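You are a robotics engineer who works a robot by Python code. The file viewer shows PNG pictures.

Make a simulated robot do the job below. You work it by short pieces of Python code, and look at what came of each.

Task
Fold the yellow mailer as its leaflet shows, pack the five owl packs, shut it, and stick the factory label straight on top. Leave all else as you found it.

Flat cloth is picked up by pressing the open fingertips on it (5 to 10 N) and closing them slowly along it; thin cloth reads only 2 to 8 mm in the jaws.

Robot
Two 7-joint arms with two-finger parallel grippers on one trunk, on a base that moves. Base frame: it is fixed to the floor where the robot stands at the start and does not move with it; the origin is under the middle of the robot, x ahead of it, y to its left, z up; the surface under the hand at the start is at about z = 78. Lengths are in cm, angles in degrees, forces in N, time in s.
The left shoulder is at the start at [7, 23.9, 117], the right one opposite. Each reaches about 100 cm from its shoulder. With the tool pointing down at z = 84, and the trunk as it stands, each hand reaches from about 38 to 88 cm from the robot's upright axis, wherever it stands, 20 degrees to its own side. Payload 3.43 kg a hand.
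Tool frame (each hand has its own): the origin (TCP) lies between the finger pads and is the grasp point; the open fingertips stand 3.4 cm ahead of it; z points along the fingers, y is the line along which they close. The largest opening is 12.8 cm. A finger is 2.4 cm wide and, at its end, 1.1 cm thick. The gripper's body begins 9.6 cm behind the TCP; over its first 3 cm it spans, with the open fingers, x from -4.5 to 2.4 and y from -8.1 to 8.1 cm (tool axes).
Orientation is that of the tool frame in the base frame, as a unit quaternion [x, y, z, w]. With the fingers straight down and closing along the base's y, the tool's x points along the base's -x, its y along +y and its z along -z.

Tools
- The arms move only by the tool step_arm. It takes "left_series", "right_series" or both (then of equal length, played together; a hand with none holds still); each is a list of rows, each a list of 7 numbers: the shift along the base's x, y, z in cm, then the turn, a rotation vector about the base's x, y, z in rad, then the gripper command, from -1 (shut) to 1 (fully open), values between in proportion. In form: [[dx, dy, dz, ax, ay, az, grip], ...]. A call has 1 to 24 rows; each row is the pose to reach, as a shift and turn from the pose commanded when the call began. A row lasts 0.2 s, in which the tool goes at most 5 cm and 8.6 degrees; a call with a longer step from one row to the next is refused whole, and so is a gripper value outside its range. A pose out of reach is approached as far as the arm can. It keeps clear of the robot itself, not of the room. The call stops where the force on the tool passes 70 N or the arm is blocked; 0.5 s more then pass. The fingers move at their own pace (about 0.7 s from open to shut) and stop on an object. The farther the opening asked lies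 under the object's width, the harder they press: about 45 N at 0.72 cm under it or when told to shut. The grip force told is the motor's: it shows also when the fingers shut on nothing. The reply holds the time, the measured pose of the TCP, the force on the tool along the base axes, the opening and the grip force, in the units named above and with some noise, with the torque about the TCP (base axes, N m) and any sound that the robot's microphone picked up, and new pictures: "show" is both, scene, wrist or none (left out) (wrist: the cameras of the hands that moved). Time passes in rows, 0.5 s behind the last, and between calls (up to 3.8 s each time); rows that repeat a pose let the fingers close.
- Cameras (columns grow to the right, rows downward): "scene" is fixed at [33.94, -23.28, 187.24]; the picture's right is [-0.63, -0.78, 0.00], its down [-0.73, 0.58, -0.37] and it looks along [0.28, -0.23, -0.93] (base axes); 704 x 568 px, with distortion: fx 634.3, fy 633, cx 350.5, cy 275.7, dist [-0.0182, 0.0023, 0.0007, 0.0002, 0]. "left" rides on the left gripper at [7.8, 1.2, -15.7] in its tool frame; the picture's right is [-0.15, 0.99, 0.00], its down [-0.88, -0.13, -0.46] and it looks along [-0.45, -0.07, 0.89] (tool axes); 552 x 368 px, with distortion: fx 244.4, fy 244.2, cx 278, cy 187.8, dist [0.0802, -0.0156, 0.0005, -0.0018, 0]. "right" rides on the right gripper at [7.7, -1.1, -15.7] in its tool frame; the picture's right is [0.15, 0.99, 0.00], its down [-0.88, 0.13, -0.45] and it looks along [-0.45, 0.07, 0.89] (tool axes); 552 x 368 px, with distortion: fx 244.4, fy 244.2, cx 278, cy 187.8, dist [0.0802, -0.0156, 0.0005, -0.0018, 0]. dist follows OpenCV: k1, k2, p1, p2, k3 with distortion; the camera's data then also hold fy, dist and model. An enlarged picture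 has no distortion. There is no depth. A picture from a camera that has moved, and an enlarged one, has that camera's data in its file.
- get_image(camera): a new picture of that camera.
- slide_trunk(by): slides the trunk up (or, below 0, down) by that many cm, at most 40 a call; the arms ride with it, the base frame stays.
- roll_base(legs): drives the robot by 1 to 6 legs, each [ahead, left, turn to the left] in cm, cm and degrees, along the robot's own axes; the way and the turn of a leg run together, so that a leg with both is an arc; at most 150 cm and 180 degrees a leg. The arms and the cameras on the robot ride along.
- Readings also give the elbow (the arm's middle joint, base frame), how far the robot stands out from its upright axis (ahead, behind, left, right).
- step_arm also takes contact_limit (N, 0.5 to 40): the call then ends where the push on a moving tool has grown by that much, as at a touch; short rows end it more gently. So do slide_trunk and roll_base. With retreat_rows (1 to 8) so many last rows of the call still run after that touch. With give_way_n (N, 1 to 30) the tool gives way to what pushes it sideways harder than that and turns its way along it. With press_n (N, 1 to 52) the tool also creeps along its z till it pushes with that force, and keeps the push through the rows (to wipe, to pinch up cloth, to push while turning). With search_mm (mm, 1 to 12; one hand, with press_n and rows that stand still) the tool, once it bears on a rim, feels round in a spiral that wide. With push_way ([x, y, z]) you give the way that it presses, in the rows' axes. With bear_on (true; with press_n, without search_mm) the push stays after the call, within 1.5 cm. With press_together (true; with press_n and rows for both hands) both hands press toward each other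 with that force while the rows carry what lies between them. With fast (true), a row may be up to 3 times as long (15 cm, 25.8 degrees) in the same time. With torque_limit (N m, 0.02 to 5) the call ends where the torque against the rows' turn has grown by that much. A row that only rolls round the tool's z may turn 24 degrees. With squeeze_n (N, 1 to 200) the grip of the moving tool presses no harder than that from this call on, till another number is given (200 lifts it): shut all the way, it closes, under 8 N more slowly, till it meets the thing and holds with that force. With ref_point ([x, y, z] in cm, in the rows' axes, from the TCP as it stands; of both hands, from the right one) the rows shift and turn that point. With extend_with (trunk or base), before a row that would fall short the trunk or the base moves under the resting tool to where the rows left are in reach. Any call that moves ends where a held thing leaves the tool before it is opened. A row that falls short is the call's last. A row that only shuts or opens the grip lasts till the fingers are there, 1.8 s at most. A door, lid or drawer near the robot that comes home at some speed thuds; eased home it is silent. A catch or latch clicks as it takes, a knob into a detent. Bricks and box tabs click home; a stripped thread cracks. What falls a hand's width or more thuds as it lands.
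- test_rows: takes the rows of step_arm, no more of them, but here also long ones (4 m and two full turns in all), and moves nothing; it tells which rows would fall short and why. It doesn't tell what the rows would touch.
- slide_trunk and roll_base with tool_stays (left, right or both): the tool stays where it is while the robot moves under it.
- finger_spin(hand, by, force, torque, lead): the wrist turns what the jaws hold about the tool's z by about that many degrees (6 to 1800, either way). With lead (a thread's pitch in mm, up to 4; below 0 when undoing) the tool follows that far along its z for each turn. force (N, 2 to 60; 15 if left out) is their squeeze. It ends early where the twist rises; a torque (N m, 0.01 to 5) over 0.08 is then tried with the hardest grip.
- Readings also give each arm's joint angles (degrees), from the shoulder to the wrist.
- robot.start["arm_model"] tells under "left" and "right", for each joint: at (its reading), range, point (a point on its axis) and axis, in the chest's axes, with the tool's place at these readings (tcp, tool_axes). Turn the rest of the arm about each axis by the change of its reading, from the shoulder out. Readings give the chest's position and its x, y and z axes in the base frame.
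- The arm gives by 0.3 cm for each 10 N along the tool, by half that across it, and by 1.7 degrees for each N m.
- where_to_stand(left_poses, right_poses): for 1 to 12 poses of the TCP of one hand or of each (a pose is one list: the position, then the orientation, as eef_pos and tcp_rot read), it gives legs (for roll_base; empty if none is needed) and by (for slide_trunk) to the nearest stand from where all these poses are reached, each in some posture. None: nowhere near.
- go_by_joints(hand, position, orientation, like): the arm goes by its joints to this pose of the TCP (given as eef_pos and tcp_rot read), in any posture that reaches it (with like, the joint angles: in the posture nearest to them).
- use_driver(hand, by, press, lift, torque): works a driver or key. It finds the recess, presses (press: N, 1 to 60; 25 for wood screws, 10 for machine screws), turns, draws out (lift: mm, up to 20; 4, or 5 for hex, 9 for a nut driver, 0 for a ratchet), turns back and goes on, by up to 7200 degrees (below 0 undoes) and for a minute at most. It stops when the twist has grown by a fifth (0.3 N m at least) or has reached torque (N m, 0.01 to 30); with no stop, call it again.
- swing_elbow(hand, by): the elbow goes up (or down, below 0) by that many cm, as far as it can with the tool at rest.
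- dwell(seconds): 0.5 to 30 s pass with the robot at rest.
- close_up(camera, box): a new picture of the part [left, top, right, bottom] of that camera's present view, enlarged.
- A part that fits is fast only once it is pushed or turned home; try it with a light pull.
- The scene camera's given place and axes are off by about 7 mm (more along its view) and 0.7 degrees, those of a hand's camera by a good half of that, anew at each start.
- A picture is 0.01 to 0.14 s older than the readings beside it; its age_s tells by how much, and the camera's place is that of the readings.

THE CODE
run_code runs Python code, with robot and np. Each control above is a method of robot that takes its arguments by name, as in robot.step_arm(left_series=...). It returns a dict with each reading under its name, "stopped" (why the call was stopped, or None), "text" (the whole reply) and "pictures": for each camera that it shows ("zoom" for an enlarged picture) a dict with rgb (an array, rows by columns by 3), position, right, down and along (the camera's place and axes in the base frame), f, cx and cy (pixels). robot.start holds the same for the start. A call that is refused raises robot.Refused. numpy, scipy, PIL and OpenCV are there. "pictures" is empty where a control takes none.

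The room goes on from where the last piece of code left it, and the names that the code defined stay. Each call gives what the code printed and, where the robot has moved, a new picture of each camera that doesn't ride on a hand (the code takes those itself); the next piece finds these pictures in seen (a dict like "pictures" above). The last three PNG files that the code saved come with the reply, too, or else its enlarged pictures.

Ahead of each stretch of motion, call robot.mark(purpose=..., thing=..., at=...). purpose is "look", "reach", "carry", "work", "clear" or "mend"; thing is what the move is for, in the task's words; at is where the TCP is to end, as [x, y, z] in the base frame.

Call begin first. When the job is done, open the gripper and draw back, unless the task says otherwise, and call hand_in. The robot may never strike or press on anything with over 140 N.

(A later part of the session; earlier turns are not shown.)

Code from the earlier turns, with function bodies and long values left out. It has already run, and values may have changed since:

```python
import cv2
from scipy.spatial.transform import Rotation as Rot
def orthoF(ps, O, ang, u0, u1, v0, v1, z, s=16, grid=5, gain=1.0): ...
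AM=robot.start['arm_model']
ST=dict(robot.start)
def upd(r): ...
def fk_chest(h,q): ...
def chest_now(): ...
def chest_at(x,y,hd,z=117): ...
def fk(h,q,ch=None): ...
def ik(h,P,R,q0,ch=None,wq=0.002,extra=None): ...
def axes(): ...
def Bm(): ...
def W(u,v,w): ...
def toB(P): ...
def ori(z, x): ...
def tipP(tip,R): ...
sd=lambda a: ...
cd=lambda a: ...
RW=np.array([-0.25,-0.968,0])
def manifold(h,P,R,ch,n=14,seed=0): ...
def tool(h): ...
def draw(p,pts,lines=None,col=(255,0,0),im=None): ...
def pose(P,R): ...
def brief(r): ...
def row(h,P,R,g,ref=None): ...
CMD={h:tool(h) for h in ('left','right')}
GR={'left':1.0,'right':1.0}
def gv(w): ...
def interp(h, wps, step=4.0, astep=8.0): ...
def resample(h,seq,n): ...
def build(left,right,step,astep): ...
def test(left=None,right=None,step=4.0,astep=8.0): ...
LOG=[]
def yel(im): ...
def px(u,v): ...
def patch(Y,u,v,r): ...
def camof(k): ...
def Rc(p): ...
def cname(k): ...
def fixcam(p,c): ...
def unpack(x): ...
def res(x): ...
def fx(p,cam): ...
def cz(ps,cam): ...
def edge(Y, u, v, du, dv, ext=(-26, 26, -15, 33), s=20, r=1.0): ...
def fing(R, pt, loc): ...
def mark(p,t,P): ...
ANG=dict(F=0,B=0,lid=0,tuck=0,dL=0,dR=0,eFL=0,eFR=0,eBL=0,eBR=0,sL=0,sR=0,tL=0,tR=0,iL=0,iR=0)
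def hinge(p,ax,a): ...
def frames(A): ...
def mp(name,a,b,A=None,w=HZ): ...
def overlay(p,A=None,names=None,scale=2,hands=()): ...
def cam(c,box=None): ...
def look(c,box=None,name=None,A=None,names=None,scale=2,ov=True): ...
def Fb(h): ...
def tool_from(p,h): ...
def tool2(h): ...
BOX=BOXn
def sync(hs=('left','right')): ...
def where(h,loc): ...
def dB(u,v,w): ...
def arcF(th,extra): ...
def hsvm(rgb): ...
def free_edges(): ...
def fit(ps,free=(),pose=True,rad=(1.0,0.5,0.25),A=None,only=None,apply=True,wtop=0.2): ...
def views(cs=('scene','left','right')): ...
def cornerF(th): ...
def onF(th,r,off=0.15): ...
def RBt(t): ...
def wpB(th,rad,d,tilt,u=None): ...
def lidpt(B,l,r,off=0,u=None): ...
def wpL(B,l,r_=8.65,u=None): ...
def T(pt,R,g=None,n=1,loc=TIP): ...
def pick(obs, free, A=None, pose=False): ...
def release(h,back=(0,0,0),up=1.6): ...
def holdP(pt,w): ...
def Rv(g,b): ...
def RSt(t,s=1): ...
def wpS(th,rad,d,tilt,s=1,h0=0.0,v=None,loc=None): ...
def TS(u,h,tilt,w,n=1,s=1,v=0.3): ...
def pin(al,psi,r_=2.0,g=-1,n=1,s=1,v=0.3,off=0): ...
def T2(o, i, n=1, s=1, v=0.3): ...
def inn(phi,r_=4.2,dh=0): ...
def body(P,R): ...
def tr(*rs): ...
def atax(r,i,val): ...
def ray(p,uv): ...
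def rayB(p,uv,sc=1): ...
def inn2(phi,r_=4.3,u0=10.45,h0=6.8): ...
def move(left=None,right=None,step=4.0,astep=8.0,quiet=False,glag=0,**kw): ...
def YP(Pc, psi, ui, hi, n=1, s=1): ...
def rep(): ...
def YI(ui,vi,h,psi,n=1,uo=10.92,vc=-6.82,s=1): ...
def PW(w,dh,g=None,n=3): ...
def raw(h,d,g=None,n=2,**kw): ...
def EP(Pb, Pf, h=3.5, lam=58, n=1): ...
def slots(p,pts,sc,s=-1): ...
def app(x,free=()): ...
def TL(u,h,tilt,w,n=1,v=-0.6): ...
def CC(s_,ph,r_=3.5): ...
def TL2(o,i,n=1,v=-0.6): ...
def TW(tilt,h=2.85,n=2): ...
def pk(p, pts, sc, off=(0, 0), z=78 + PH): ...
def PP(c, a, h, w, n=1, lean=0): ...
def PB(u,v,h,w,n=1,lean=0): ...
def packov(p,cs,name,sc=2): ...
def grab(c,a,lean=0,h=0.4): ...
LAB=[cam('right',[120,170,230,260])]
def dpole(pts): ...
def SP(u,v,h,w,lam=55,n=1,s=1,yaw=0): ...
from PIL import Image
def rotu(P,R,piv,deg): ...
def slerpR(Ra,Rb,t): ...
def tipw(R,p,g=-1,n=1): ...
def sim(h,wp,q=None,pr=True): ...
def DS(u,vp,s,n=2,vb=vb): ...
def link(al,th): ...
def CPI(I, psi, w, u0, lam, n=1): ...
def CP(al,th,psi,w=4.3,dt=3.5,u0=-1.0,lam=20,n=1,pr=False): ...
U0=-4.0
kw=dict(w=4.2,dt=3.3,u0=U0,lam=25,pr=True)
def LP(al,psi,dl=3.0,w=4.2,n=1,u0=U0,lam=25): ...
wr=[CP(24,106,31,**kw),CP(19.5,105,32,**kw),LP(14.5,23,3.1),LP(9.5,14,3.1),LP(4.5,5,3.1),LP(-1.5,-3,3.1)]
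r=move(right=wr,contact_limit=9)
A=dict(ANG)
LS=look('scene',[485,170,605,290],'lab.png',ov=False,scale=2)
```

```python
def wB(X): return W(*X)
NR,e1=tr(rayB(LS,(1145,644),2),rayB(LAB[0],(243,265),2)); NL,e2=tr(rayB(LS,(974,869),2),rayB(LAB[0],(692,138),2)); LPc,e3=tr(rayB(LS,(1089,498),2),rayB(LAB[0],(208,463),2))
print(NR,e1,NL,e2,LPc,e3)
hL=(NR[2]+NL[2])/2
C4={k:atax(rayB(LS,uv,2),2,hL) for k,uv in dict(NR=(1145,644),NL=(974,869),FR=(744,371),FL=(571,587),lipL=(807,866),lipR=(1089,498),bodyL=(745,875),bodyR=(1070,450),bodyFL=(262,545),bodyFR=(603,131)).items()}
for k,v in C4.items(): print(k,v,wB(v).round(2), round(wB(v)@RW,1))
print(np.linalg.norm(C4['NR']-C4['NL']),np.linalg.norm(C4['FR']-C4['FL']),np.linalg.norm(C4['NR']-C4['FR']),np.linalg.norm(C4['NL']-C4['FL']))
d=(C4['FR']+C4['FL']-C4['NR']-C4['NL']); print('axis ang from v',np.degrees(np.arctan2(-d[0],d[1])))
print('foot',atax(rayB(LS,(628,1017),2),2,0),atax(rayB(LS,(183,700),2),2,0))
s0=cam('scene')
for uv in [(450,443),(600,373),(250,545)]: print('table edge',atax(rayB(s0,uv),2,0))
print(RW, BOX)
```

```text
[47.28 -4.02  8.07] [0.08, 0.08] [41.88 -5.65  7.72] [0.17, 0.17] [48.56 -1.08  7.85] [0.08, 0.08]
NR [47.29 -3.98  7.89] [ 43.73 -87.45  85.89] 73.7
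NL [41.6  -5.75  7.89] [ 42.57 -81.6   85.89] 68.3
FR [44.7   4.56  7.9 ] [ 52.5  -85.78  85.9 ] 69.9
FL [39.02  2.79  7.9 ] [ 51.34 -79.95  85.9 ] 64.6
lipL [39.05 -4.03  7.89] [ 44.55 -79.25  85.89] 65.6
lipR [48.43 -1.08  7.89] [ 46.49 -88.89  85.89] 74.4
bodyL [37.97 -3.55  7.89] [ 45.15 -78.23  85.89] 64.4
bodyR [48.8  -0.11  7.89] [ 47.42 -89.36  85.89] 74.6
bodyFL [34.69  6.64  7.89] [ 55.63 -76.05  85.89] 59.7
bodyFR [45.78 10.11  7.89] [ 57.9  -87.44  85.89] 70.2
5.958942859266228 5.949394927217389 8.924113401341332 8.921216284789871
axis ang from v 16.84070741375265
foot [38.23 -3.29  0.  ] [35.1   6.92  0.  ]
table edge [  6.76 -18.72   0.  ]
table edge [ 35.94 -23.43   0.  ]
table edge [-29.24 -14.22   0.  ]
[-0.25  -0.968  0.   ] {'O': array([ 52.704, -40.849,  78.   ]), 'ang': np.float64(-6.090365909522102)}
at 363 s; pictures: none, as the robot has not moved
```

```python
LA=BOX['ang']+16.84   # world angle of the label's long axis
LN=wB((C4['NR']+C4['NL'])/2)
def Rlab(ang,off,p,flip=1):
    # label frame pitched nose-down by p about its width; the hand yawed by off to the right in the label's plane
    a=np.array([cd(ang)*cd(p),sd(ang)*cd(p),-sd(p)]); l=np.array([-sd(ang),cd(ang),0]); n=np.cross(a,l)
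    z=a*cd(off)-l*sd(off); y=flip*n; return np.array([np.cross(y,z),y,z]).T
def Rh(head,p,flip=1): return Rlab(head,0,p,flip)
rng=np.random.default_rng(0); rgR=np.array(AM['right']['range'])
def sols(h,P,R,n=30):
    out=[]; rg=np.array(AM[h]['range'])
    for i in range(n):
        q0=rg[:,0]+rng.random(7)*(rg[:,1]-rg[:,0]); q,e1,e2,pts=ik(h,P,R,q0)
        if e1<0.1 and e2<0.5: out.append((q,pts))
    return out
q0=np.array(ST['right_joint angles'],float); print(q0, rgR.tolist(), fk('right',q0)[2].round(1))
for off in (20,35,50):
  for flip in (1,-1):
    R=Rh(LA-off,14,flip); P=LN+1.5*np.array([cd(LA),sd(LA),0])-3.4*R[:,2]
    S=sols('right',P,R,24); S.sort(key=lambda s:s[1][3]@RW); print('off',off,'flip',flip,len(S))
    for q,pts in S[::max(1,len(S)//5)]: print('  ',q.round(),'elb',pts[3].round(0),'r',(pts[3:]@RW).round(0))
```

```text
[ 65.5  53.9 -90.3 112.2  88.4 -60.2 134.9] [[-66.0, 170.0], [-23.0, 147.0], [-147.0, 147.0], [2.0, 144.0], [-164.0, 164.0], [-115.0, 115.0], [-172.0, 172.0]] [[  9.2 -22.  130.1]
 [  7.2 -29.4 130.1]
 [ 11.1 -41.2 127. ]
 [ 23.  -67.6 118.5]
 [ 32.4 -62.4 115. ]
 [ 48.  -46.5 109.9]
 [ 48.  -44.2 104.9]]
off 20 flip 1 19
   [ 22.  14.  75.  77.  58. -84.   7.] elb [ 19. -46.  92.] r [40. 51. 73. 72.]
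   [   5.   21.   53.   77. -101.   64. -165.] elb [  8. -48.  91.] r [45. 54. 73. 72.]
   [ 74.  34. 147.  77. 148. 101. 123.] elb [ 32. -62. 118.] r [52. 60. 73. 72.]
   [-18.  55.   6.  77. 164. -21. -21.] elb [ -7. -62. 106.] r [62. 67. 73. 72.]
   [  68.   75. -137.   77.   91.   54.   96.] elb [  7. -72. 123.] r [68. 71. 73. 72.]
   [  17.   78.  -70.   77. -106.  -40.  -81.] elb [  1. -70. 119.] r [68. 72. 73. 72.]
   [  41.   79. -100.   77.  -98.  -45.  -83.] elb [  3. -71. 121.] r [68. 72. 73. 72.]
off 20 flip -1 19
   [  38.   12.   96.   77. -144.   99.   -7.] elb [ 28. -48.  97.] r [39. 50. 73. 72.]
   [  74.   34.  147.   77.  -32. -101.  123.] elb [ 32. -62. 118.] r [52. 60. 73. 72.]
   [-12.  40.  25.  77. -65.  34.  11.] elb [ -4. -56.  98.] r [55. 62. 73. 72.]
   [ -17.   67.  -14.   77. -144.  -24.  120.] elb [ -5. -66. 112.] r [66. 70. 73. 72.]
   [  1.  76. -48.  77.  66.  35. -78.] elb [ -1. -70. 118.] r [68. 71. 73. 72.]
   [ 18.  78. -70.  77.  74.  40. -81.] elb [  1. -70. 119.] r [68. 72. 73. 72.]
   [  47.   78. -109.   77.  -96.  -47.   97.] elb [  4. -71. 122.] r [68. 72. 73. 72.]
off 35 flip 1 20
   [ 35.   3.  92.  89.  41. -83.   2.] elb [ 29. -41.  95.] r [32. 43. 66. 67.]
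   [  2.  14.  51.  89.  67. -48.  29.] elb [  7. -43.  89.] r [39. 48. 66. 67.]
   [ 77.  27. 147.  89. 164.  98. 124.] elb [ 36. -59. 119.] r [48. 55. 66. 67.]
   [ -21.   48.    9.   89.  -47.   -2. -172.] elb [ -8. -59. 103.] r [59. 63. 66. 67.]
   [  9.  78. -60.  89. 109.  40.  67.] elb [ -0. -70. 119.] r [68. 69. 66. 67.]
off 35 flip -1 21
   [  23.    4.   78.   89. -129.   73.   12.] elb [ 22. -40.  91.] r [33. 44. 66. 67.]
   [-20.  47.  10.  89.   5.  -1. -45.] elb [ -8. -58. 102.] r [58. 62. 66. 67.]
   [170. 107. 147.  89. -74. -33.  62.] elb [ -3. -68. 116.] r [67. 69. 66. 67.]
   [  58.   78. -120.   89.  115.   52. -107.] elb [  5. -72. 122.] r [68. 70. 66. 67.]
   [  25.   79.  -80.   89.  111.   44. -111.] elb [  1. -71. 120.] r [68. 70. 66. 67.]
   [ 36.  79. -93.  89. -68. -47.  70.] elb [  3. -71. 121.] r [68. 70. 66. 67.]
off 50 flip 1 16
   [ 37.  -6.  92.  96.  39. -68.   4.] elb [ 32. -35.  96.] r [26. 37. 59. 62.]
   [  7.   4.  53.  96.  46. -40.  41.] elb [ 12. -36.  88.] r [32. 41. 59. 62.]
   [ -10.   23.   27.   96. -159.   21.  -85.] elb [ -2. -46.  92.] r [45. 51. 59. 62.]
   [-16.  36.  14.  96. 164.  20. -33.] elb [ -6. -53.  97.] r [53. 56. 59. 62.]
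   [ -7.  69. -33.  96. 134.  45.  35.] elb [ -3. -67. 113.] r [66. 66. 59. 62.]
   [  63.   74. -125.   96.  -41.  -64. -121.] elb [  8. -72. 122.] r [67. 67. 59. 62.]
off 50 flip -1 16
   [  20.   -4.   71.   96.   45.  -54. -158.] elb [ 22. -34.  90.] r [27. 38. 59. 62.]
   [ 78.  18. 147.  96.   3. -91. 128.] elb [ 40. -54. 119.] r [42. 49. 59. 62.]
   [-13.  29.  21.  96.   4. -19. -61.] elb [ -4. -49.  94.] r [49. 53. 59. 62.]
   [-17.  40.  10.  96. -25. -21. -20.] elb [ -6. -55.  98.] r [55. 58. 59. 62.]
   [  3.  73. -49.  96. -46. -50.  41.] elb [ -0. -69. 115.] r [67. 67. 59. 62.]
   [ 27.  76. -80.  96. -44. -56.  49.] elb [  3. -70. 118.] r [67. 67. 59. 62.]
at 363 s; pictures: none, as the robot has not moved
```

```python
def path_sim(h,start,wps,q,step=4,astep=8):
    save=CMD[h]; CMD[h]=start; seq=interp(h,wps,step,astep); CMD[h]=save; Q=[]; E=[]; miss=0
    for p in seq:
        q,e1,e2,pts=ik(h,p[0],p[1],q); Q.append(q); E.append(pts); miss=max(miss,e1,e2/3)
    return np.array(Q),np.array(E),miss
def summ(Q,E,miss,q0,h='right'):
    rg=np.array(AM[h]['range']); m=np.minimum(Q-rg[:,0],rg[:,1]-Q).min()
    return 'n%d end %s margin %.0f minj6 %.0f maxstep %.0f rmax %.0f elb %s miss %.2f'%(len(Q),Q[-1].round().astype(int),m,abs(Q[:,5]).min(),abs(np.diff(np.vstack([q0,Q]),axis=0)).max(),(E[:,3:]@RW).max(),E[-1,3].round(),miss)
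av=np.array([cd(LA),sd(LA),0]); up=np.array([0,0,1.])
P0,R0=CMD['right']
for off in (20,30):
  for flip in (1,-1):
    R=Rh(LA-off,14,flip); G=LN+1.5*av-3.4*R[:,2]; pre=G-6*R[:,2]
    Rp=Rot.from_rotvec([0,0,np.radians(BOX['ang']-LA)]).as_matrix()@R; Pp=W(2,-4.4+1.5,8.3)-3.4*Rp[:,2]
    w1=[(P0+5*up,R0,0),(pre+3*up,R,0),(G,R,0)]
    Q,E,miss=path_sim('right',(P0,R0),w1,q0); print('off',off,'flip',flip,'\n  to label',summ(Q,E,miss,q0))
    w2=[(G+5*up,R,0),(Pp+4*up,Rp,0),(Pp,Rp,0)]
    Q2,E2,miss=path_sim('right',(G,R),w2,Q[-1]); print('  to box',summ(Q2,E2,miss,Q[-1]))
    if flip==1: print(Q[::2].round()); print(Q2[::2].round())
```

```text
off 20 flip 1 
  to label n16 end [  73   74 -145   77   94   57   97] margin 0 minj6 3 maxstep 88 rmax 73 elb [  8. -72. 124.] miss 0.99
  to box n14 end [  56   39 -128  125  145  112   33] margin 1 minj6 46 maxstep 12 rmax 73 elb [ 27. -61. 109.] miss 0.00
[[  67.   54.  -89.  113.   90.  -62.  135.]
 [  68.   61.  -89.  119.   86.  -60.  135.]
 [  65.   74.  -89.  123.   74.  -49.  133.]
 [  60.   84.  -91.  123.   60.  -34.  132.]
 [  56.   91.  -96.  119.   33.  -15.  149.]
 [ 109.  100. -147.  111.   -2.   -3.  172.]
 [  92.   92. -147.   96.   82.   34.   91.]
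 [  78.   80. -146.   83.   90.   54.   95.]]
[[  78.   78. -145.   81.   91.   52.   96.]
 [  83.   83. -143.   93.   97.   46.   83.]
 [  81.   81. -143.  107.  114.   53.   63.]
 [  77.   75. -143.  118.  126.   67.   49.]
 [  71.   65. -140.  126.  134.   83.   41.]
 [  65.   53. -134.  130.  141.  100.   35.]
 [  59.   41. -128.  131.  146.  114.   29.]]
off 20 flip -1 
  to label n25 end [-18  54   7  77 161 -21 161] margin 0 minj6 20 maxstep 31 rmax 73 elb [ -7. -62. 105.] miss 0.00
  to box n14 end [-21  15 -19 125 131  42 147] margin 1 minj6 1 maxstep 8 rmax 73 elb [ -7. -36.  90.] miss 0.00
off 30 flip 1 
  to label n16 end [ 118  107 -147  102   -5   -4  172] margin 0 minj6 1 maxstep 54 rmax 71 elb [-12. -67. 122.] miss 10.29
  to box n14 end [ 109   94 -147  144   -1  -46  172] margin 0 minj6 4 maxstep 6 rmax 70 elb [ -4. -71. 127.] miss 20.59
[[  67.   54.  -89.  113.   90.  -62.  135.]
 [  68.   61.  -89.  119.   85.  -60.  137.]
 [  65.   73.  -89.  125.   70.  -51.  139.]
 [  59.   83.  -90.  126.   51.  -38.  144.]
 [  54.   90.  -93.  123.   18.  -25.  166.]
 [ 110.  101. -147.  117.    1.  -16.  172.]
 [ 118.  113. -147.  110.   -9.   -6.  172.]
 [ 122.  115. -147.  104.  -12.   -1.  172.]]
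[[ 120.  109. -147.  103.   -6.   -4.  172.]
 [ 121.  110. -147.  109.   -7.  -10.  172.]
 [ 118.  109. -147.  121.   -7.  -22.  172.]
 [ 116.  107. -147.  131.   -6.  -33.  172.]
 [ 114.  104. -147.  139.   -5.  -42.  172.]
 [ 112.  100. -147.  144.   -3.  -47.  172.]
 [ 112.   95. -147.  144.   -0.  -46.  172.]]
off 30 flip -1 
  to label n26 end [-20  50   9  85 162  -6 160] margin 0 minj6 3 maxstep 30 rmax 69 elb [ -8. -60. 104.] miss 0.00
  to box n14 end [-20   7 -20 123 121  49 150] margin 0 minj6 1 maxstep 8 rmax 69 elb [ -5. -30.  89.] miss 0.00
at 363 s; pictures: none, as the robot has not moved
```

```python
res=[]
for off in (20,):
  for flip in (1,-1):
    R=Rh(LA-off,14,flip); G=LN+1.5*av-3.4*R[:,2]; pre=G-6*R[:,2]+2*up
    Rp=Rot.from_rotvec([0,0,np.radians(BOX['ang']-LA)]).as_matrix()@R; Pp=W(2,-4.4+1.5,8.3)-3.4*Rp[:,2]
    S=sols('right',pre,R,70); keep=[]
    for q,pts in S:
        if all(abs(q-k).max()>22 for k in keep): keep.append(q)
    keep.sort(key=lambda q:abs(q-q0).max())
    for q in keep:
        Q,E,miss=path_sim('right',(pre,R),[(G,R,0),(G+5*up,R,0),(Pp+4*up,Rp,0),(Pp,Rp,0)],q)
        rg=rgR; m=np.minimum(Q-rg[:,0],rg[:,1]-Q).min()
        if miss<0.2 and m>4: print(flip,q.round().astype(int),'dq %.0f'%abs(q-q0).max(),summ(Q,E,miss,q)); res.append((flip,q))
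```

```text
1 [-39  79  -9  86  66  35 101] dq 105 n16 end [-24 -17   7 125   0 -23  78] margin 5 minj6 2 maxstep 15 rmax 73 elb [ -3. -14.  91.] miss 0.00
1 [-40  67   8  86  35  23 120] dq 105 n16 end [-25  -9   1 125 -19 -24 102] margin 13 minj6 1 maxstep 11 rmax 73 elb [ -6. -19.  90.] miss 0.00
1 [ -3  86 -56  86  79  45  96] dq 106 n16 end [  7  43 -64 125 127  79   0] margin 13 minj6 35 maxstep 15 rmax 73 elb [  5. -57.  97.] miss 0.00
1 [ 18  87 -78  86  81  47  95] dq 107 n16 end [ 19  46 -81 125 130  88   7] margin 13 minj6 38 maxstep 14 rmax 73 elb [ 10. -60. 100.] miss 0.00
1 [  47   87 -110   86   82   49   95] dq 109 n16 end [  39   45 -106  125  136  101   19] margin 12 minj6 41 maxstep 13 rmax 73 elb [ 19. -62. 104.] miss 0.00
1 [-32  53  21  86 154 -22 -11] dq 146 n16 end [-19  19 -23 125 128  47 -27] margin 10 minj6 1 maxstep 8 rmax 73 elb [ -7. -39.  91.] miss 0.00
1 [  59   87 -123   86  -97  -50  -85] dq 220 n16 end [  46   44 -115  125  -41 -105 -156] margin 8 minj6 43 maxstep 13 rmax 73 elb [ 22. -62. 106.] miss 0.00
-1 [-30  49  24  86 -40  25  -1] dq 136 n16 end [-17  25 -29 125 -53 -53 -21] margin 13 minj6 1 maxstep 9 rmax 73 elb [ -5. -43.  91.] miss 0.00
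-1 [-35  57  17  86  -8  20 -26] dq 161 n16 end [-23  10 -14 125 -46 -37 -40] margin 13 minj6 1 maxstep 8 rmax 73 elb [ -8. -32.  90.] miss 0.00
-1 [  55   87 -118   86  -97  -49   95] dq 185 n16 end [  44   44 -112  125  -42 -103   22] margin 9 minj6 42 maxstep 13 rmax 73 elb [ 21. -62. 106.] miss 0.00
-1 [ 33  87 -94  86 -98 -48  95] dq 187 n16 end [ 30  47 -94 125 -47 -95  13] margin 13 minj6 40 maxstep 14 rmax 73 elb [ 15. -61. 102.] miss 0.00
-1 [   6   87  -66   86 -100  -46   96] dq 189 n16 end [ 12  45 -71 125 -52 -83   3] margin 13 minj6 37 maxstep 15 rmax 73 elb [  7. -58.  99.] miss 0.00
-1 [-39  66   9  86  31  23 -57] dq 192 n16 end [-25  -8   0 125 -22 -25 -75] margin 13 minj6 1 maxstep 11 rmax 73 elb [ -6. -20.  90.] miss 0.00
-1 [ -22   85  -35   86 -104  -43   96] dq 192 n16 end [ -2  40 -53 125 -54 -72  -6] margin 13 minj6 32 maxstep 17 rmax 73 elb [  1. -54.  95.] miss 0.00
-1 [  61   86 -125   86   84   50  -85] dq 220 n16 end [  47   43 -116  125  139  106 -155] margin 7 minj6 43 maxstep 13 rmax 73 elb [ 22. -62. 106.] miss 0.00
at 363 s; pictures: none, as the robot has not moved
```

```python
OFF=20; PIT=14
RL=Rh(LA-OFF,PIT,1); G=LN+1.5*av-3.4*RL[:,2]; pre=G-7*RL[:,2]+1*up
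qa=ik('right',P0+6*up,R0,q0)[0]
for like in ([30,87,-92,86,81,48,95],[18,87,-78,86,81,47,95]):
    qb=ik('right',pre,RL,np.array(like,float))[0]; print(qa.round(),qb.round())
    for t in np.linspace(0,1,9):
        q=qa+(qb-qa)*t; p,R,pts,_=fk('right',q); b=body(p,R)
        print(toB(p+3.4*R[:,2]).round(1),'body min h %.1f'%b[:,2].min(),'r',(pts[3:]@RW).round(0),'z',(R[:,2]@Bm()).round(2),'elb',pts[3].round())
```

```text
[ 70.  55. -88. 115.  93. -65. 137.] [ 29.  87. -93.  86.  81.  50.  95.]
[-5.1 -5.  12.9] body min h 22.4 r [60. 53. 33. 31.] z [-0.42 -0.05 -0.91] elb [ 23. -68. 121.]
[-3.1 -1.9  9.7] body min h 17.9 r [62. 56. 38. 35.] z [-0.51  0.12 -0.85] elb [ 19. -69. 120.]
[1.1 0.8 6.9] body min h 13.0 r [64. 59. 43. 40.] z [-0.53  0.3  -0.79] elb [ 16. -70. 119.]
[7.  2.4 4.6] body min h 8.6 r [65. 61. 48. 45.] z [-0.48  0.48 -0.73] elb [ 13. -70. 119.]
[14.3  2.7  3.1] body min h 5.1 r [66. 64. 53. 50.] z [-0.38  0.64 -0.66] elb [  9. -71. 119.]
[22.3  1.3  2.7] body min h 2.8 r [67. 66. 58. 56.] z [-0.26  0.77 -0.58] elb [  6. -71. 120.]
[30.3 -1.5  3.8] body min h 2.0 r [68. 69. 63. 62.] z [-0.13  0.86 -0.49] elb [  3. -71. 121.]
[37.6 -5.5  6.4] body min h 3.0 r [69. 71. 68. 68.] z [-0.02  0.93 -0.37] elb [  1. -71. 123.]
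[ 43.6 -10.2  10.6] body min h 5.9 r [69. 73. 73. 73.] z [ 0.05  0.97 -0.24] elb [ -1. -71. 125.]
[ 70.  55. -88. 115.  93. -65. 137.] [ 17.  87. -79.  86.  81.  49.  95.]
[-5.1 -5.  12.9] body min h 22.4 r [60. 53. 33. 31.] z [-0.42 -0.05 -0.91] elb [ 23. -68. 121.]
[-3.3 -1.9  9.7] body min h 17.7 r [62. 56. 38. 35.] z [-0.52  0.12 -0.84] elb [ 19. -69. 119.]
[0.8 0.7 6.7] body min h 12.7 r [64. 59. 43. 39.] z [-0.54  0.31 -0.78] elb [ 16. -70. 118.]
[6.8 2.2 4.3] body min h 8.2 r [65. 61. 48. 45.] z [-0.49  0.49 -0.72] elb [ 12. -70. 118.]
[14.3  2.3  2.6] body min h 4.6 r [66. 64. 53. 50.] z [-0.38  0.65 -0.66] elb [  8. -71. 118.]
[22.4  0.8  2.3] body min h 2.3 r [67. 66. 58. 56.] z [-0.25  0.78 -0.58] elb [  5. -71. 119.]
[30.5 -2.1  3.4] body min h 1.6 r [68. 69. 63. 62.] z [-0.12  0.87 -0.48] elb [  2. -71. 120.]
[37.8 -5.9  6.2] body min h 2.8 r [69. 71. 69. 68.] z [-0.01  0.93 -0.37] elb [ -0. -71. 122.]
[ 43.6 -10.2  10.6] body min h 5.9 r [69. 73. 73. 73.] z [ 0.05  0.97 -0.24] elb [ -2. -71. 125.]
at 363 s; pictures: none, as the robot has not moved
```

```python
P1=P0+Bm()@np.array([0.6,0,4.0])
mark('clear','yellow mailer: lid',P1)
r=move(right=[(P0+0.5*up,R0,GR['right'],2),(P1,R0,GR['right'],2)])
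ps=look('scene',[235,270,445,470],'b.png',scale=2,ov=False)
pr=look('right',None,'a.png',ov=False); pl=look('left',None,'c.png',ov=False)
```

```text
t=364.4 stop=None
 l tipB [-4.76  8.63  5.03] zB [ 0.68 -0.18 -0.71] xB [ 0.69 -0.19  0.7 ] F [ 1.  -1.3 -0.6] w 0.04 g 0 q [ 61  11 -84  71  97 -47 128] elb r-26 z110
 r tipB [-4.42 -5.17 11.07] zB [-0.42 -0.04 -0.91] xB [-0.91  0.02  0.42] F [-0.3  0.4 -0.3] w 4.13 g 0 q [ 68  56 -88 115  91 -64 136] elb r60 z120
 extra {"right joints allow a turn about the tool's z of": [30.0, -300.0], 'stops so far': '1, the hardest at 115 N'}
at 364 s; pictures: scene, b.png, a.png, c.png
```

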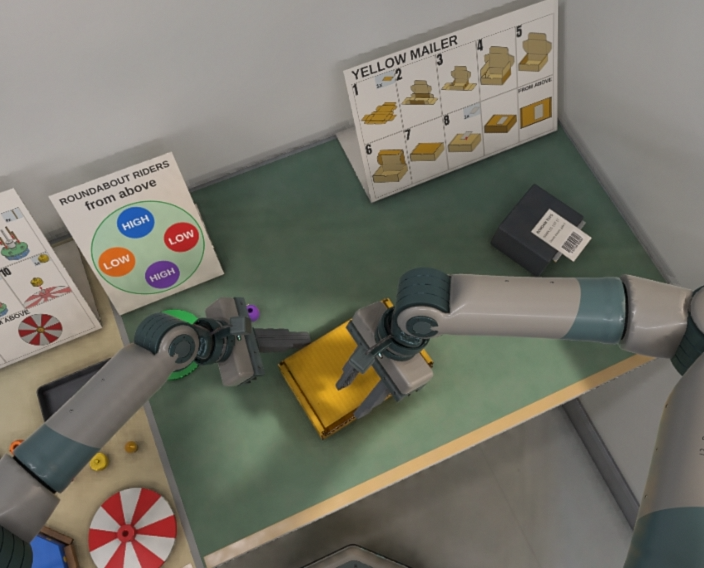

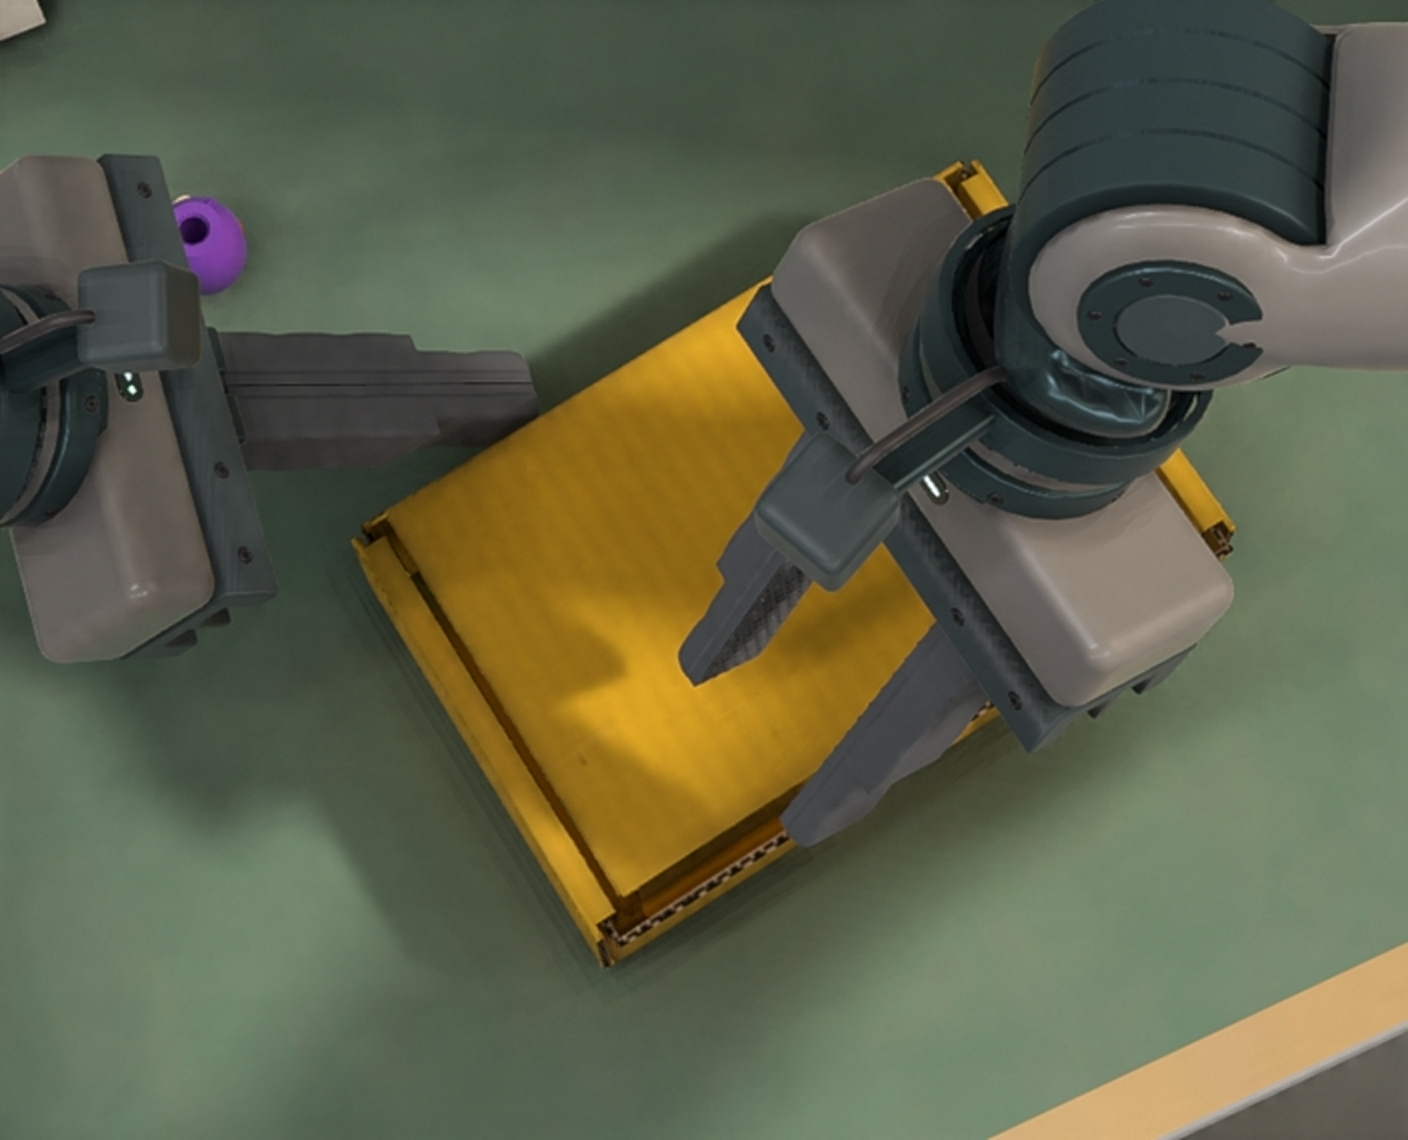

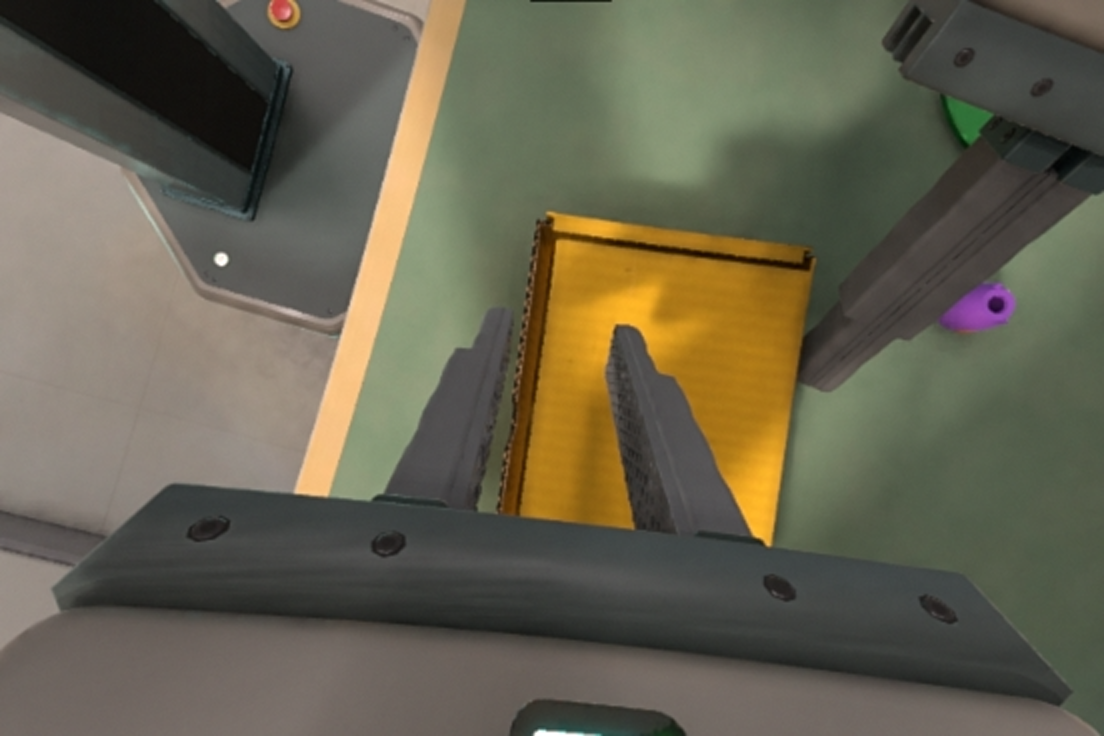

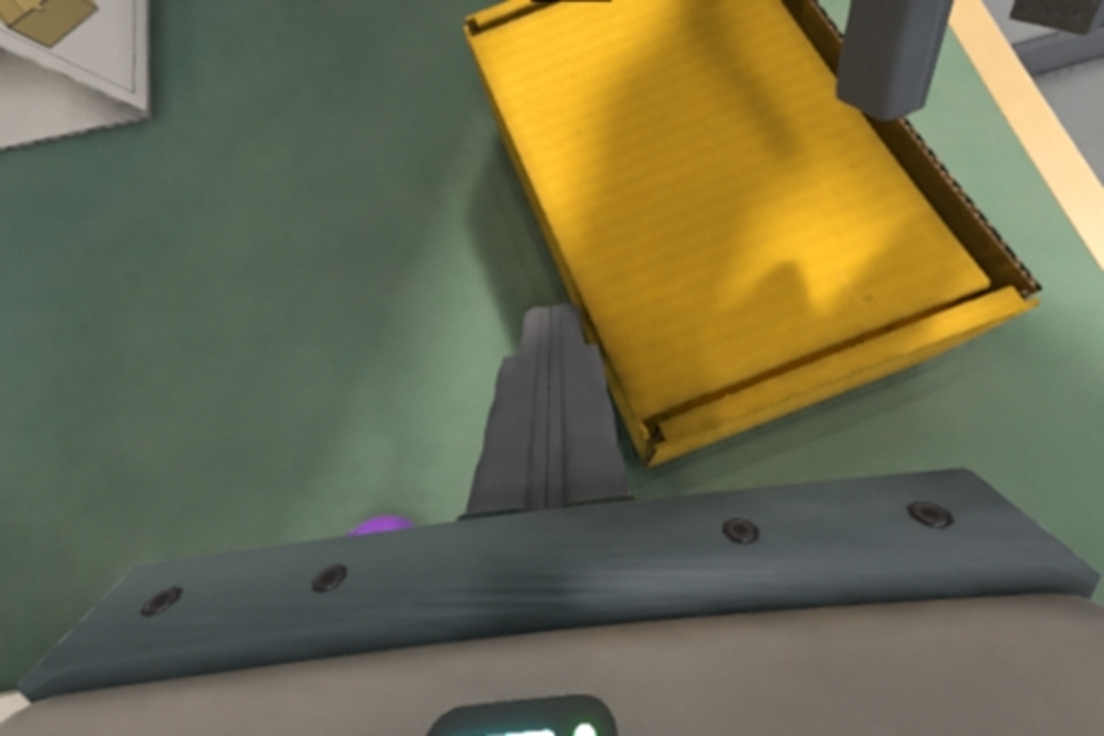

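```python
qa=np.array(ST['right_joint angles'],float)
pre=G-8*RL[:,2]+1.0*up
qb=ik('right',pre,RL,np.array([30,87,-92,86,81,48,95.]))[0]
wr=[]
for t,hh,dvv in [(0.12,13.0,-2),(0.25,14.5,-4),(0.40,15.5,-6)]:
    p,R,pts,_=fk('right',qa+(qb-qa)*t); tip=toB(p+3.4*R[:,2]); wr.append(tipw(R,(tip[0],tip[1]+dvv,hh),gv(3.0)))
qm=sim('right',wr); print(test(right=wr))
for t in np.linspace(0,1,9):
    q=qm+(qb-qm)*t; p,R,pts,_=fk('right',q); b=body(p,R)
    print(toB(p+3.4*R[:,2]).round(1),'body min h %.1f'%b[:,2].min(),'r',(pts[3:]@RW).round(0),'z',(R[:,2]@Bm()).round(2),'elb',pts[3].round())
```

```text
[ 67.  59. -87. 116.  91. -59. 135.] [ 19.8 -69.3 120.6] 62.2 
[ 66.  63. -86. 118.  91. -54. 135.] [ 17.1 -70.2 121.2] 63.7 
[ 64.  68. -85. 120.  89. -48. 134.] [ 13.8 -71.  122. ] 65.3 
[ 62.  72. -85. 121.  88. -42. 133.] [ 10.7 -71.6 122.9] 66.6 
[ 60.  78. -85. 123.  85. -35. 132.] [  6.7 -71.9 124.3] 68.0 
[ 58.  83. -86. 123.  83. -27. 131.] [  3.2 -71.9 125.8] 68.8 
test(6 rows): every row is in reach
True
[ 8.9 -4.5 15.5] body min h 19.3 r [69. 65. 50. 47.] z [-0.46  0.51 -0.72] elb [  3. -72. 126.]
[12.3 -2.9 13.8] body min h 16.2 r [69. 66. 53. 50.] z [-0.43  0.61 -0.67] elb [  3. -72. 126.]
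[16.3 -2.  12.2] body min h 13.3 r [69. 67. 55. 53.] z [-0.37  0.69 -0.62] elb [  2. -72. 125.]
[20.9 -1.8 10.8] body min h 10.7 r [69. 68. 58. 56.] z [-0.3   0.77 -0.57] elb [  1. -72. 125.]
[25.7 -2.4  9.8] body min h 8.5 r [69. 69. 61. 59.] z [-0.22  0.83 -0.51] elb [  1. -72. 125.]
[30.6 -3.7  9.2] body min h 6.8 r [69. 70. 64. 63.] z [-0.14  0.88 -0.45] elb [ -0. -71. 125.]
[35.3 -5.7  9.1] body min h 5.8 r [69. 71. 67. 66.] z [-0.06  0.92 -0.39] elb [ -1. -71. 125.]
[39.7 -8.2  9.7] body min h 5.6 r [69. 72. 70. 70.] z [ 0.    0.95 -0.32] elb [ -1. -71. 125.]
[ 43.6 -11.2  10.8] body min h 6.1 r [69. 73. 73. 73.] z [ 0.05  0.97 -0.24] elb [ -2. -71. 126.]
at 364 s; pictures: scene
```

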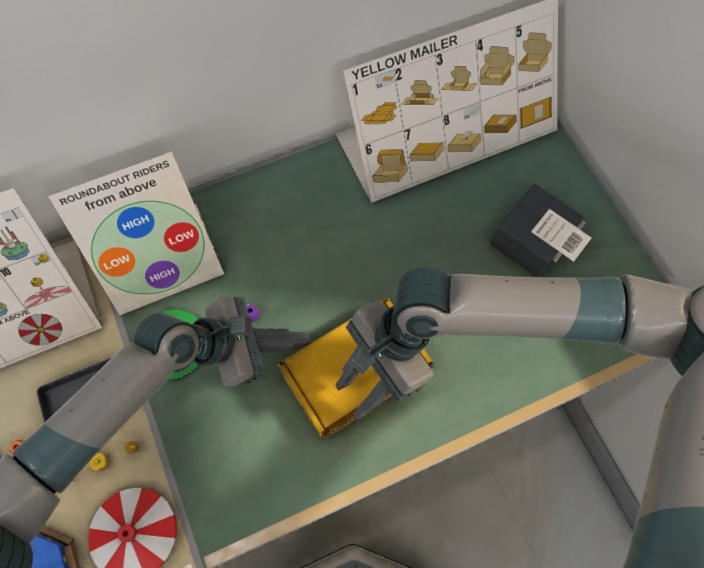

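```python
pre=G-9.5*RL[:,2]+1.5*up
qb=ik('right',pre,RL,np.array([30,87,-92,86,81,48,95.]))[0]
wr=[]
for t,tip in [(0.13,(0.5,-5.5,13.0)),(0.27,(7,-6.0,14.8)),(0.42,(14,-6.5,15.8))]:
    p,R,pts,_=fk('right',qa+(qb-qa)*t); wr.append(tipw(R,tip,gv(3.0)))
qm=sim('right',wr); ok=test(right=wr)
def jpath(qm,qb):
    dm=99
    for t in np.linspace(0,1,11):
        q=qm+(qb-qm)*t; p,R,pts,_=fk('right',q); b=body(p,R); lo=toB(p+R@np.array([0,-2.6,3.4]))
        print(lo.round(1),'body min h %.1f'%b[:,2].min(),'r',(pts[3:]@RW).round(0),'elb',pts[3].round())
jpath(qm,qb)
```

```text
[ 67.  62. -87. 116.  92. -58. 133.] [ 18.3 -69.9 121. ] 63.0 
[ 65.  67. -86. 118.  94. -53. 129.] [ 14.2 -71.  122.1] 65.2 
[ 63.  74. -85. 119.  94. -46. 126.] [  9.9 -71.7 123.4] 67.0 
[ 61.  79. -85. 120.  97. -39. 121.] [  5.9 -72.  125. ] 68.2 
[ 59.  84. -86. 120.  97. -32. 117.] [  2.4 -71.9 126.5] 69.0 
[ 58.  89. -87. 120.  99. -24. 112.] [ -0.5 -71.6 128. ] 69.4 
test(6 rows): every row is in reach
[13.  -8.7 14.8] body min h 19.2 r [69. 67. 55. 52.] elb [ -1. -72. 128.]
[16.2 -7.2 13.1] body min h 16.9 r [69. 67. 57. 54.] elb [ -1. -72. 128.]
[19.6 -6.2 11.6] body min h 14.7 r [69. 68. 59. 56.] elb [ -1. -72. 128.]
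[23.1 -5.7 10.3] body min h 12.7 r [69. 69. 61. 59.] elb [ -1. -71. 127.]
[26.6 -5.7  9.2] body min h 10.9 r [69. 69. 62. 61.] elb [ -1. -71. 127.]
[30.1 -6.2  8.5] body min h 9.4 r [69. 70. 64. 63.] elb [ -2. -71. 127.]
[33.4 -7.   8. ] body min h 8.2 r [69. 71. 66. 65.] elb [ -2. -71. 127.]
[36.4 -8.2  7.8] body min h 7.4 r [69. 71. 68. 67.] elb [ -2. -71. 127.]
[39.1 -9.6  8. ] body min h 6.9 r [69. 72. 70. 69.] elb [ -2. -71. 127.]
[ 41.5 -11.3   8.4] body min h 6.8 r [69. 72. 72. 71.] elb [ -2. -71. 127.]
[ 43.5 -13.3   9.2] body min h 7.0 r [69. 73. 74. 73.] elb [ -3. -71. 127.]
at 364 s; pictures: scene
```

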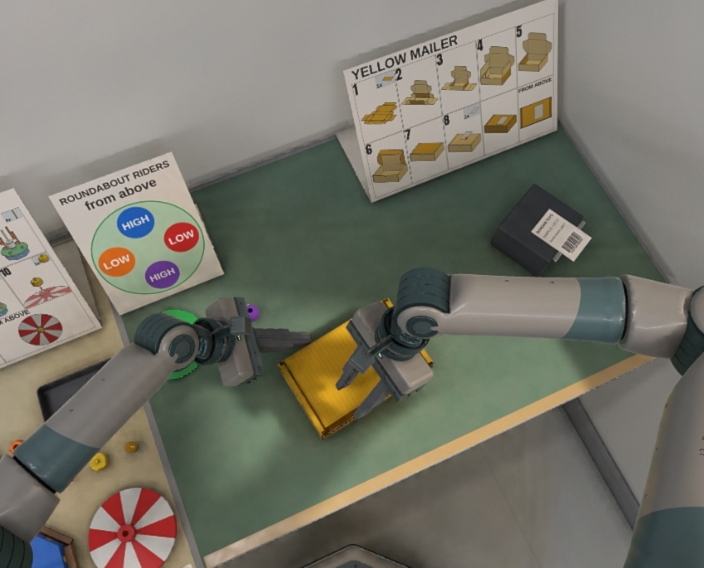

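```python
mark('reach','factory label',pre)
r=move(right=wr)
qm=np.array(ST['right_joint angles'],float); print(qm)
qb=ik('right',pre,RL,np.array([qm[0]-25,87,qm[2]-5,86,81,48,95.]))[0]; print(qb.round())
lo=[]
for t in np.linspace(0,1,21):
    p,R,pts,_=fk('right',qm+(qb-qm)*t); l_=toB(p+R@np.array([0,-2.6,3.4])); lo.append((np.hypot(*(l_-C4['NL'])[:2]),np.hypot(*(l_-C4['bodyL'])[:2]),body(p,R)[:,2].min(),-(pts[3:]@RW).max()))
lo=np.min(lo,axis=0); print(lo)
if lo[0]>3.5 and lo[1]>3.5 and lo[2]>4 and lo[3]>-76:
    r=upd(robot.go_by_joints(hand='right',position=[float(x) for x in pre],orientation=[float(x) for x in Rot.from_matrix(RL).as_quat()],like=[float(x) for x in qb])); LOG.append(r['text']); brief(r)
    P,R=tool2('right'); print(P-pre)
    CMD['right']=(pre,RL) if np.linalg.norm(P-pre)<0.6 else (P,R)
    pr=look('right',None,'a.png',ov=False); LS2=look('scene',[485,170,645,330],'lab.png',ov=False,scale=1)
    ps=look('scene',[255,280,455,460],'b.png',scale=2,ov=False)
```

```text
t=366.3 stop=None
 l tipB [-4.77  8.64  5.02] zB [ 0.68 -0.18 -0.71] xB [ 0.69 -0.19  0.7 ] F [ 0.2  0.1 -0.1] w 0.04 g 0 q [ 61  11 -84  70  97 -47 128] elb r-26 z110
 r tipB [13.99 -6.63 15.83] zB [-0.45  0.54 -0.71] xB [-0.82  0.08  0.57] F [-0.1  0.8 -0.1] w 3.04 g 0 q [ 54  89 -84 121  97 -23 113] elb r69 z128
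 extra {"right joints allow a turn about the tool's z of": [60.0, -280.0], 'stops so far': '1, the hardest at 115 N'}
[ 54.3  89.  -83.9 120.6  97.2 -23.  112.8]
[ 26.  89. -92.  88.  82.  52.  95.]
[  4.743   5.041   6.803 -73.624]
t=369.0 stop=None
 l tipB [-4.76  8.62  5.03] zB [ 0.68 -0.18 -0.71] xB [ 0.69 -0.19  0.7 ] F [-0.6  0.5  0.6] w 0.04 g 0 q [ 61  11 -84  70  97 -47 128] elb r-26 z110
 r tipB [ 43.59 -12.57  11.66] zB [ 0.05  0.97 -0.24] xB [-1.    0.05  0.  ] F [ 0.3 -1.   0.1] w 3.04 g 0 q [ 31  90 -97  89  82  52  94] elb r69 z127
 extra {'stops so far': '1, the hardest at 115 N'}
[ 0.013 -0.131 -0.029]
at 369 s; pictures: scene, a.png, lab.png, b.png
```

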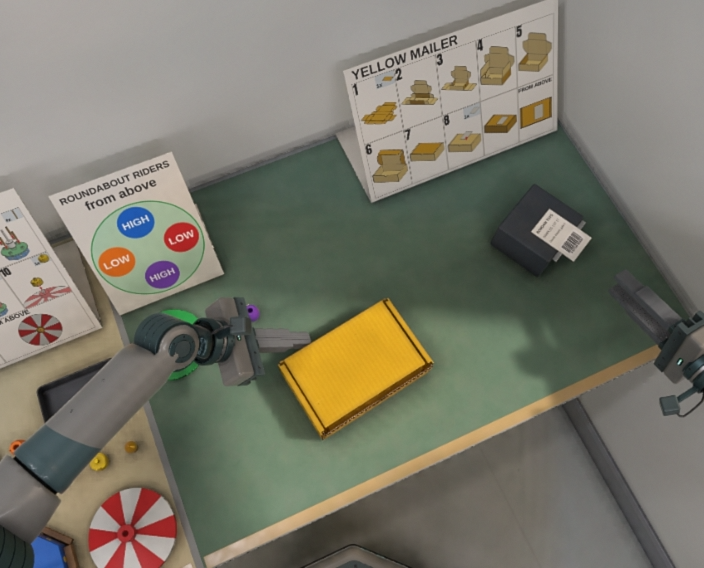

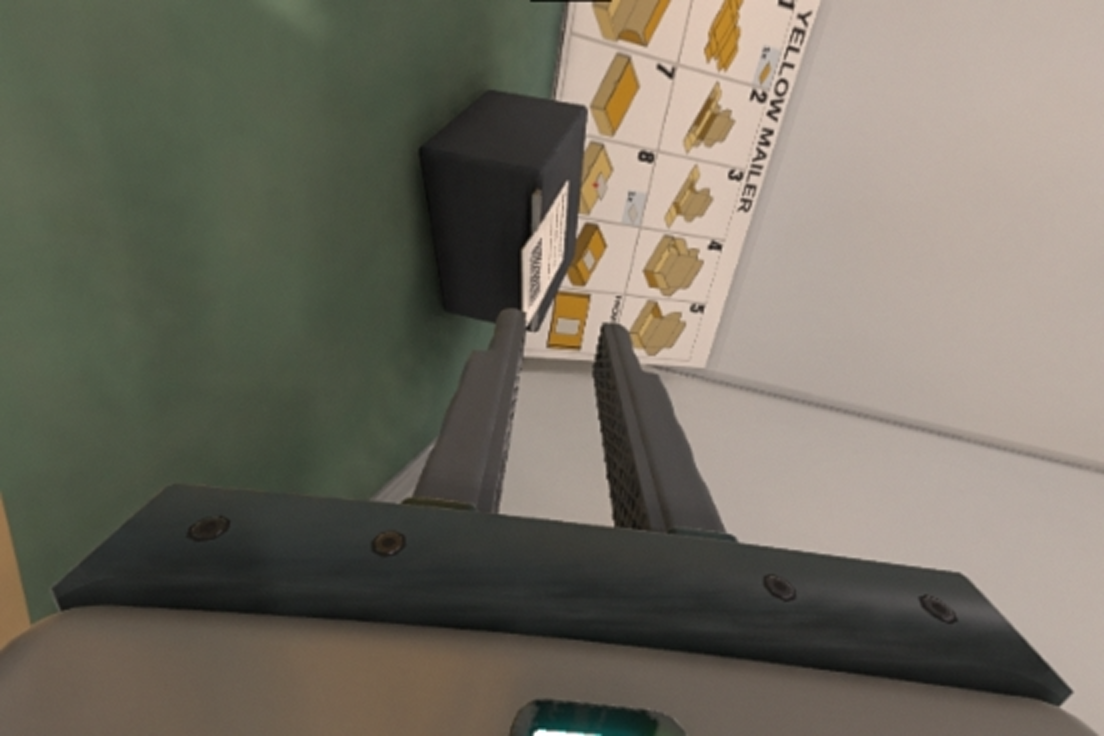

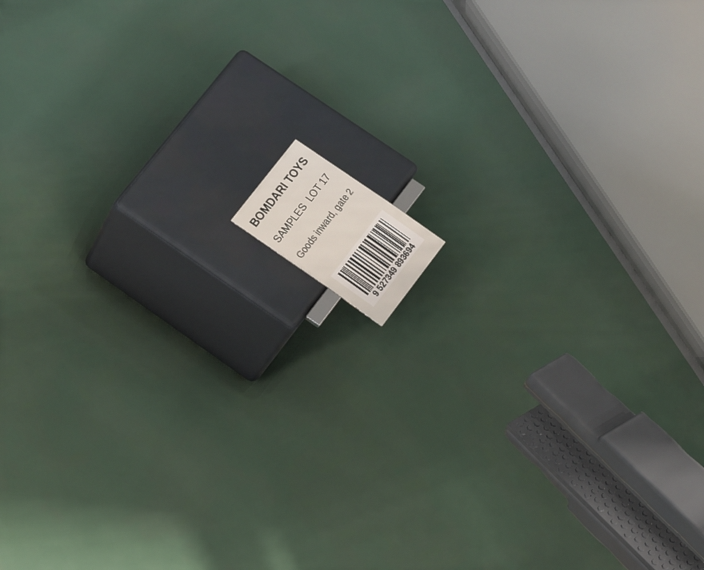

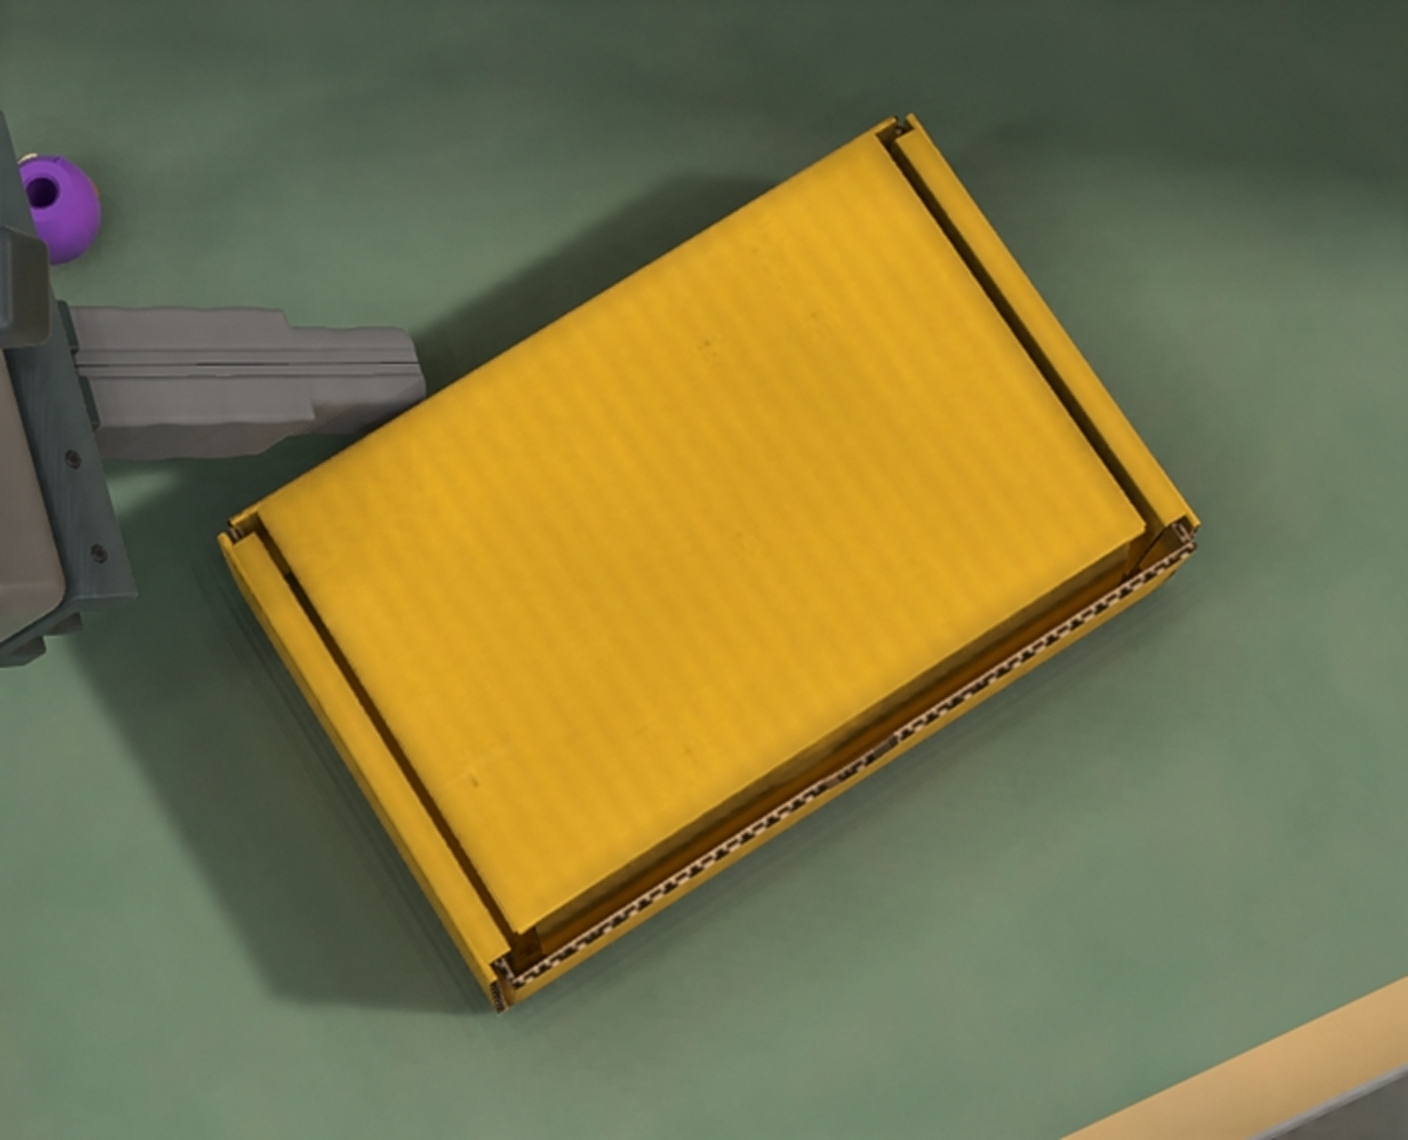

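```python
PSB=ps
pz=look('right',[225,75,325,175],'a.png',ov=False,scale=2)
pl=look('left',None,'c.png',ov=False)
print(np.asarray(pz['rgb']).shape)
```

```text
(372, 552, 3)
at 369 s; pictures: a.png, c.png
```

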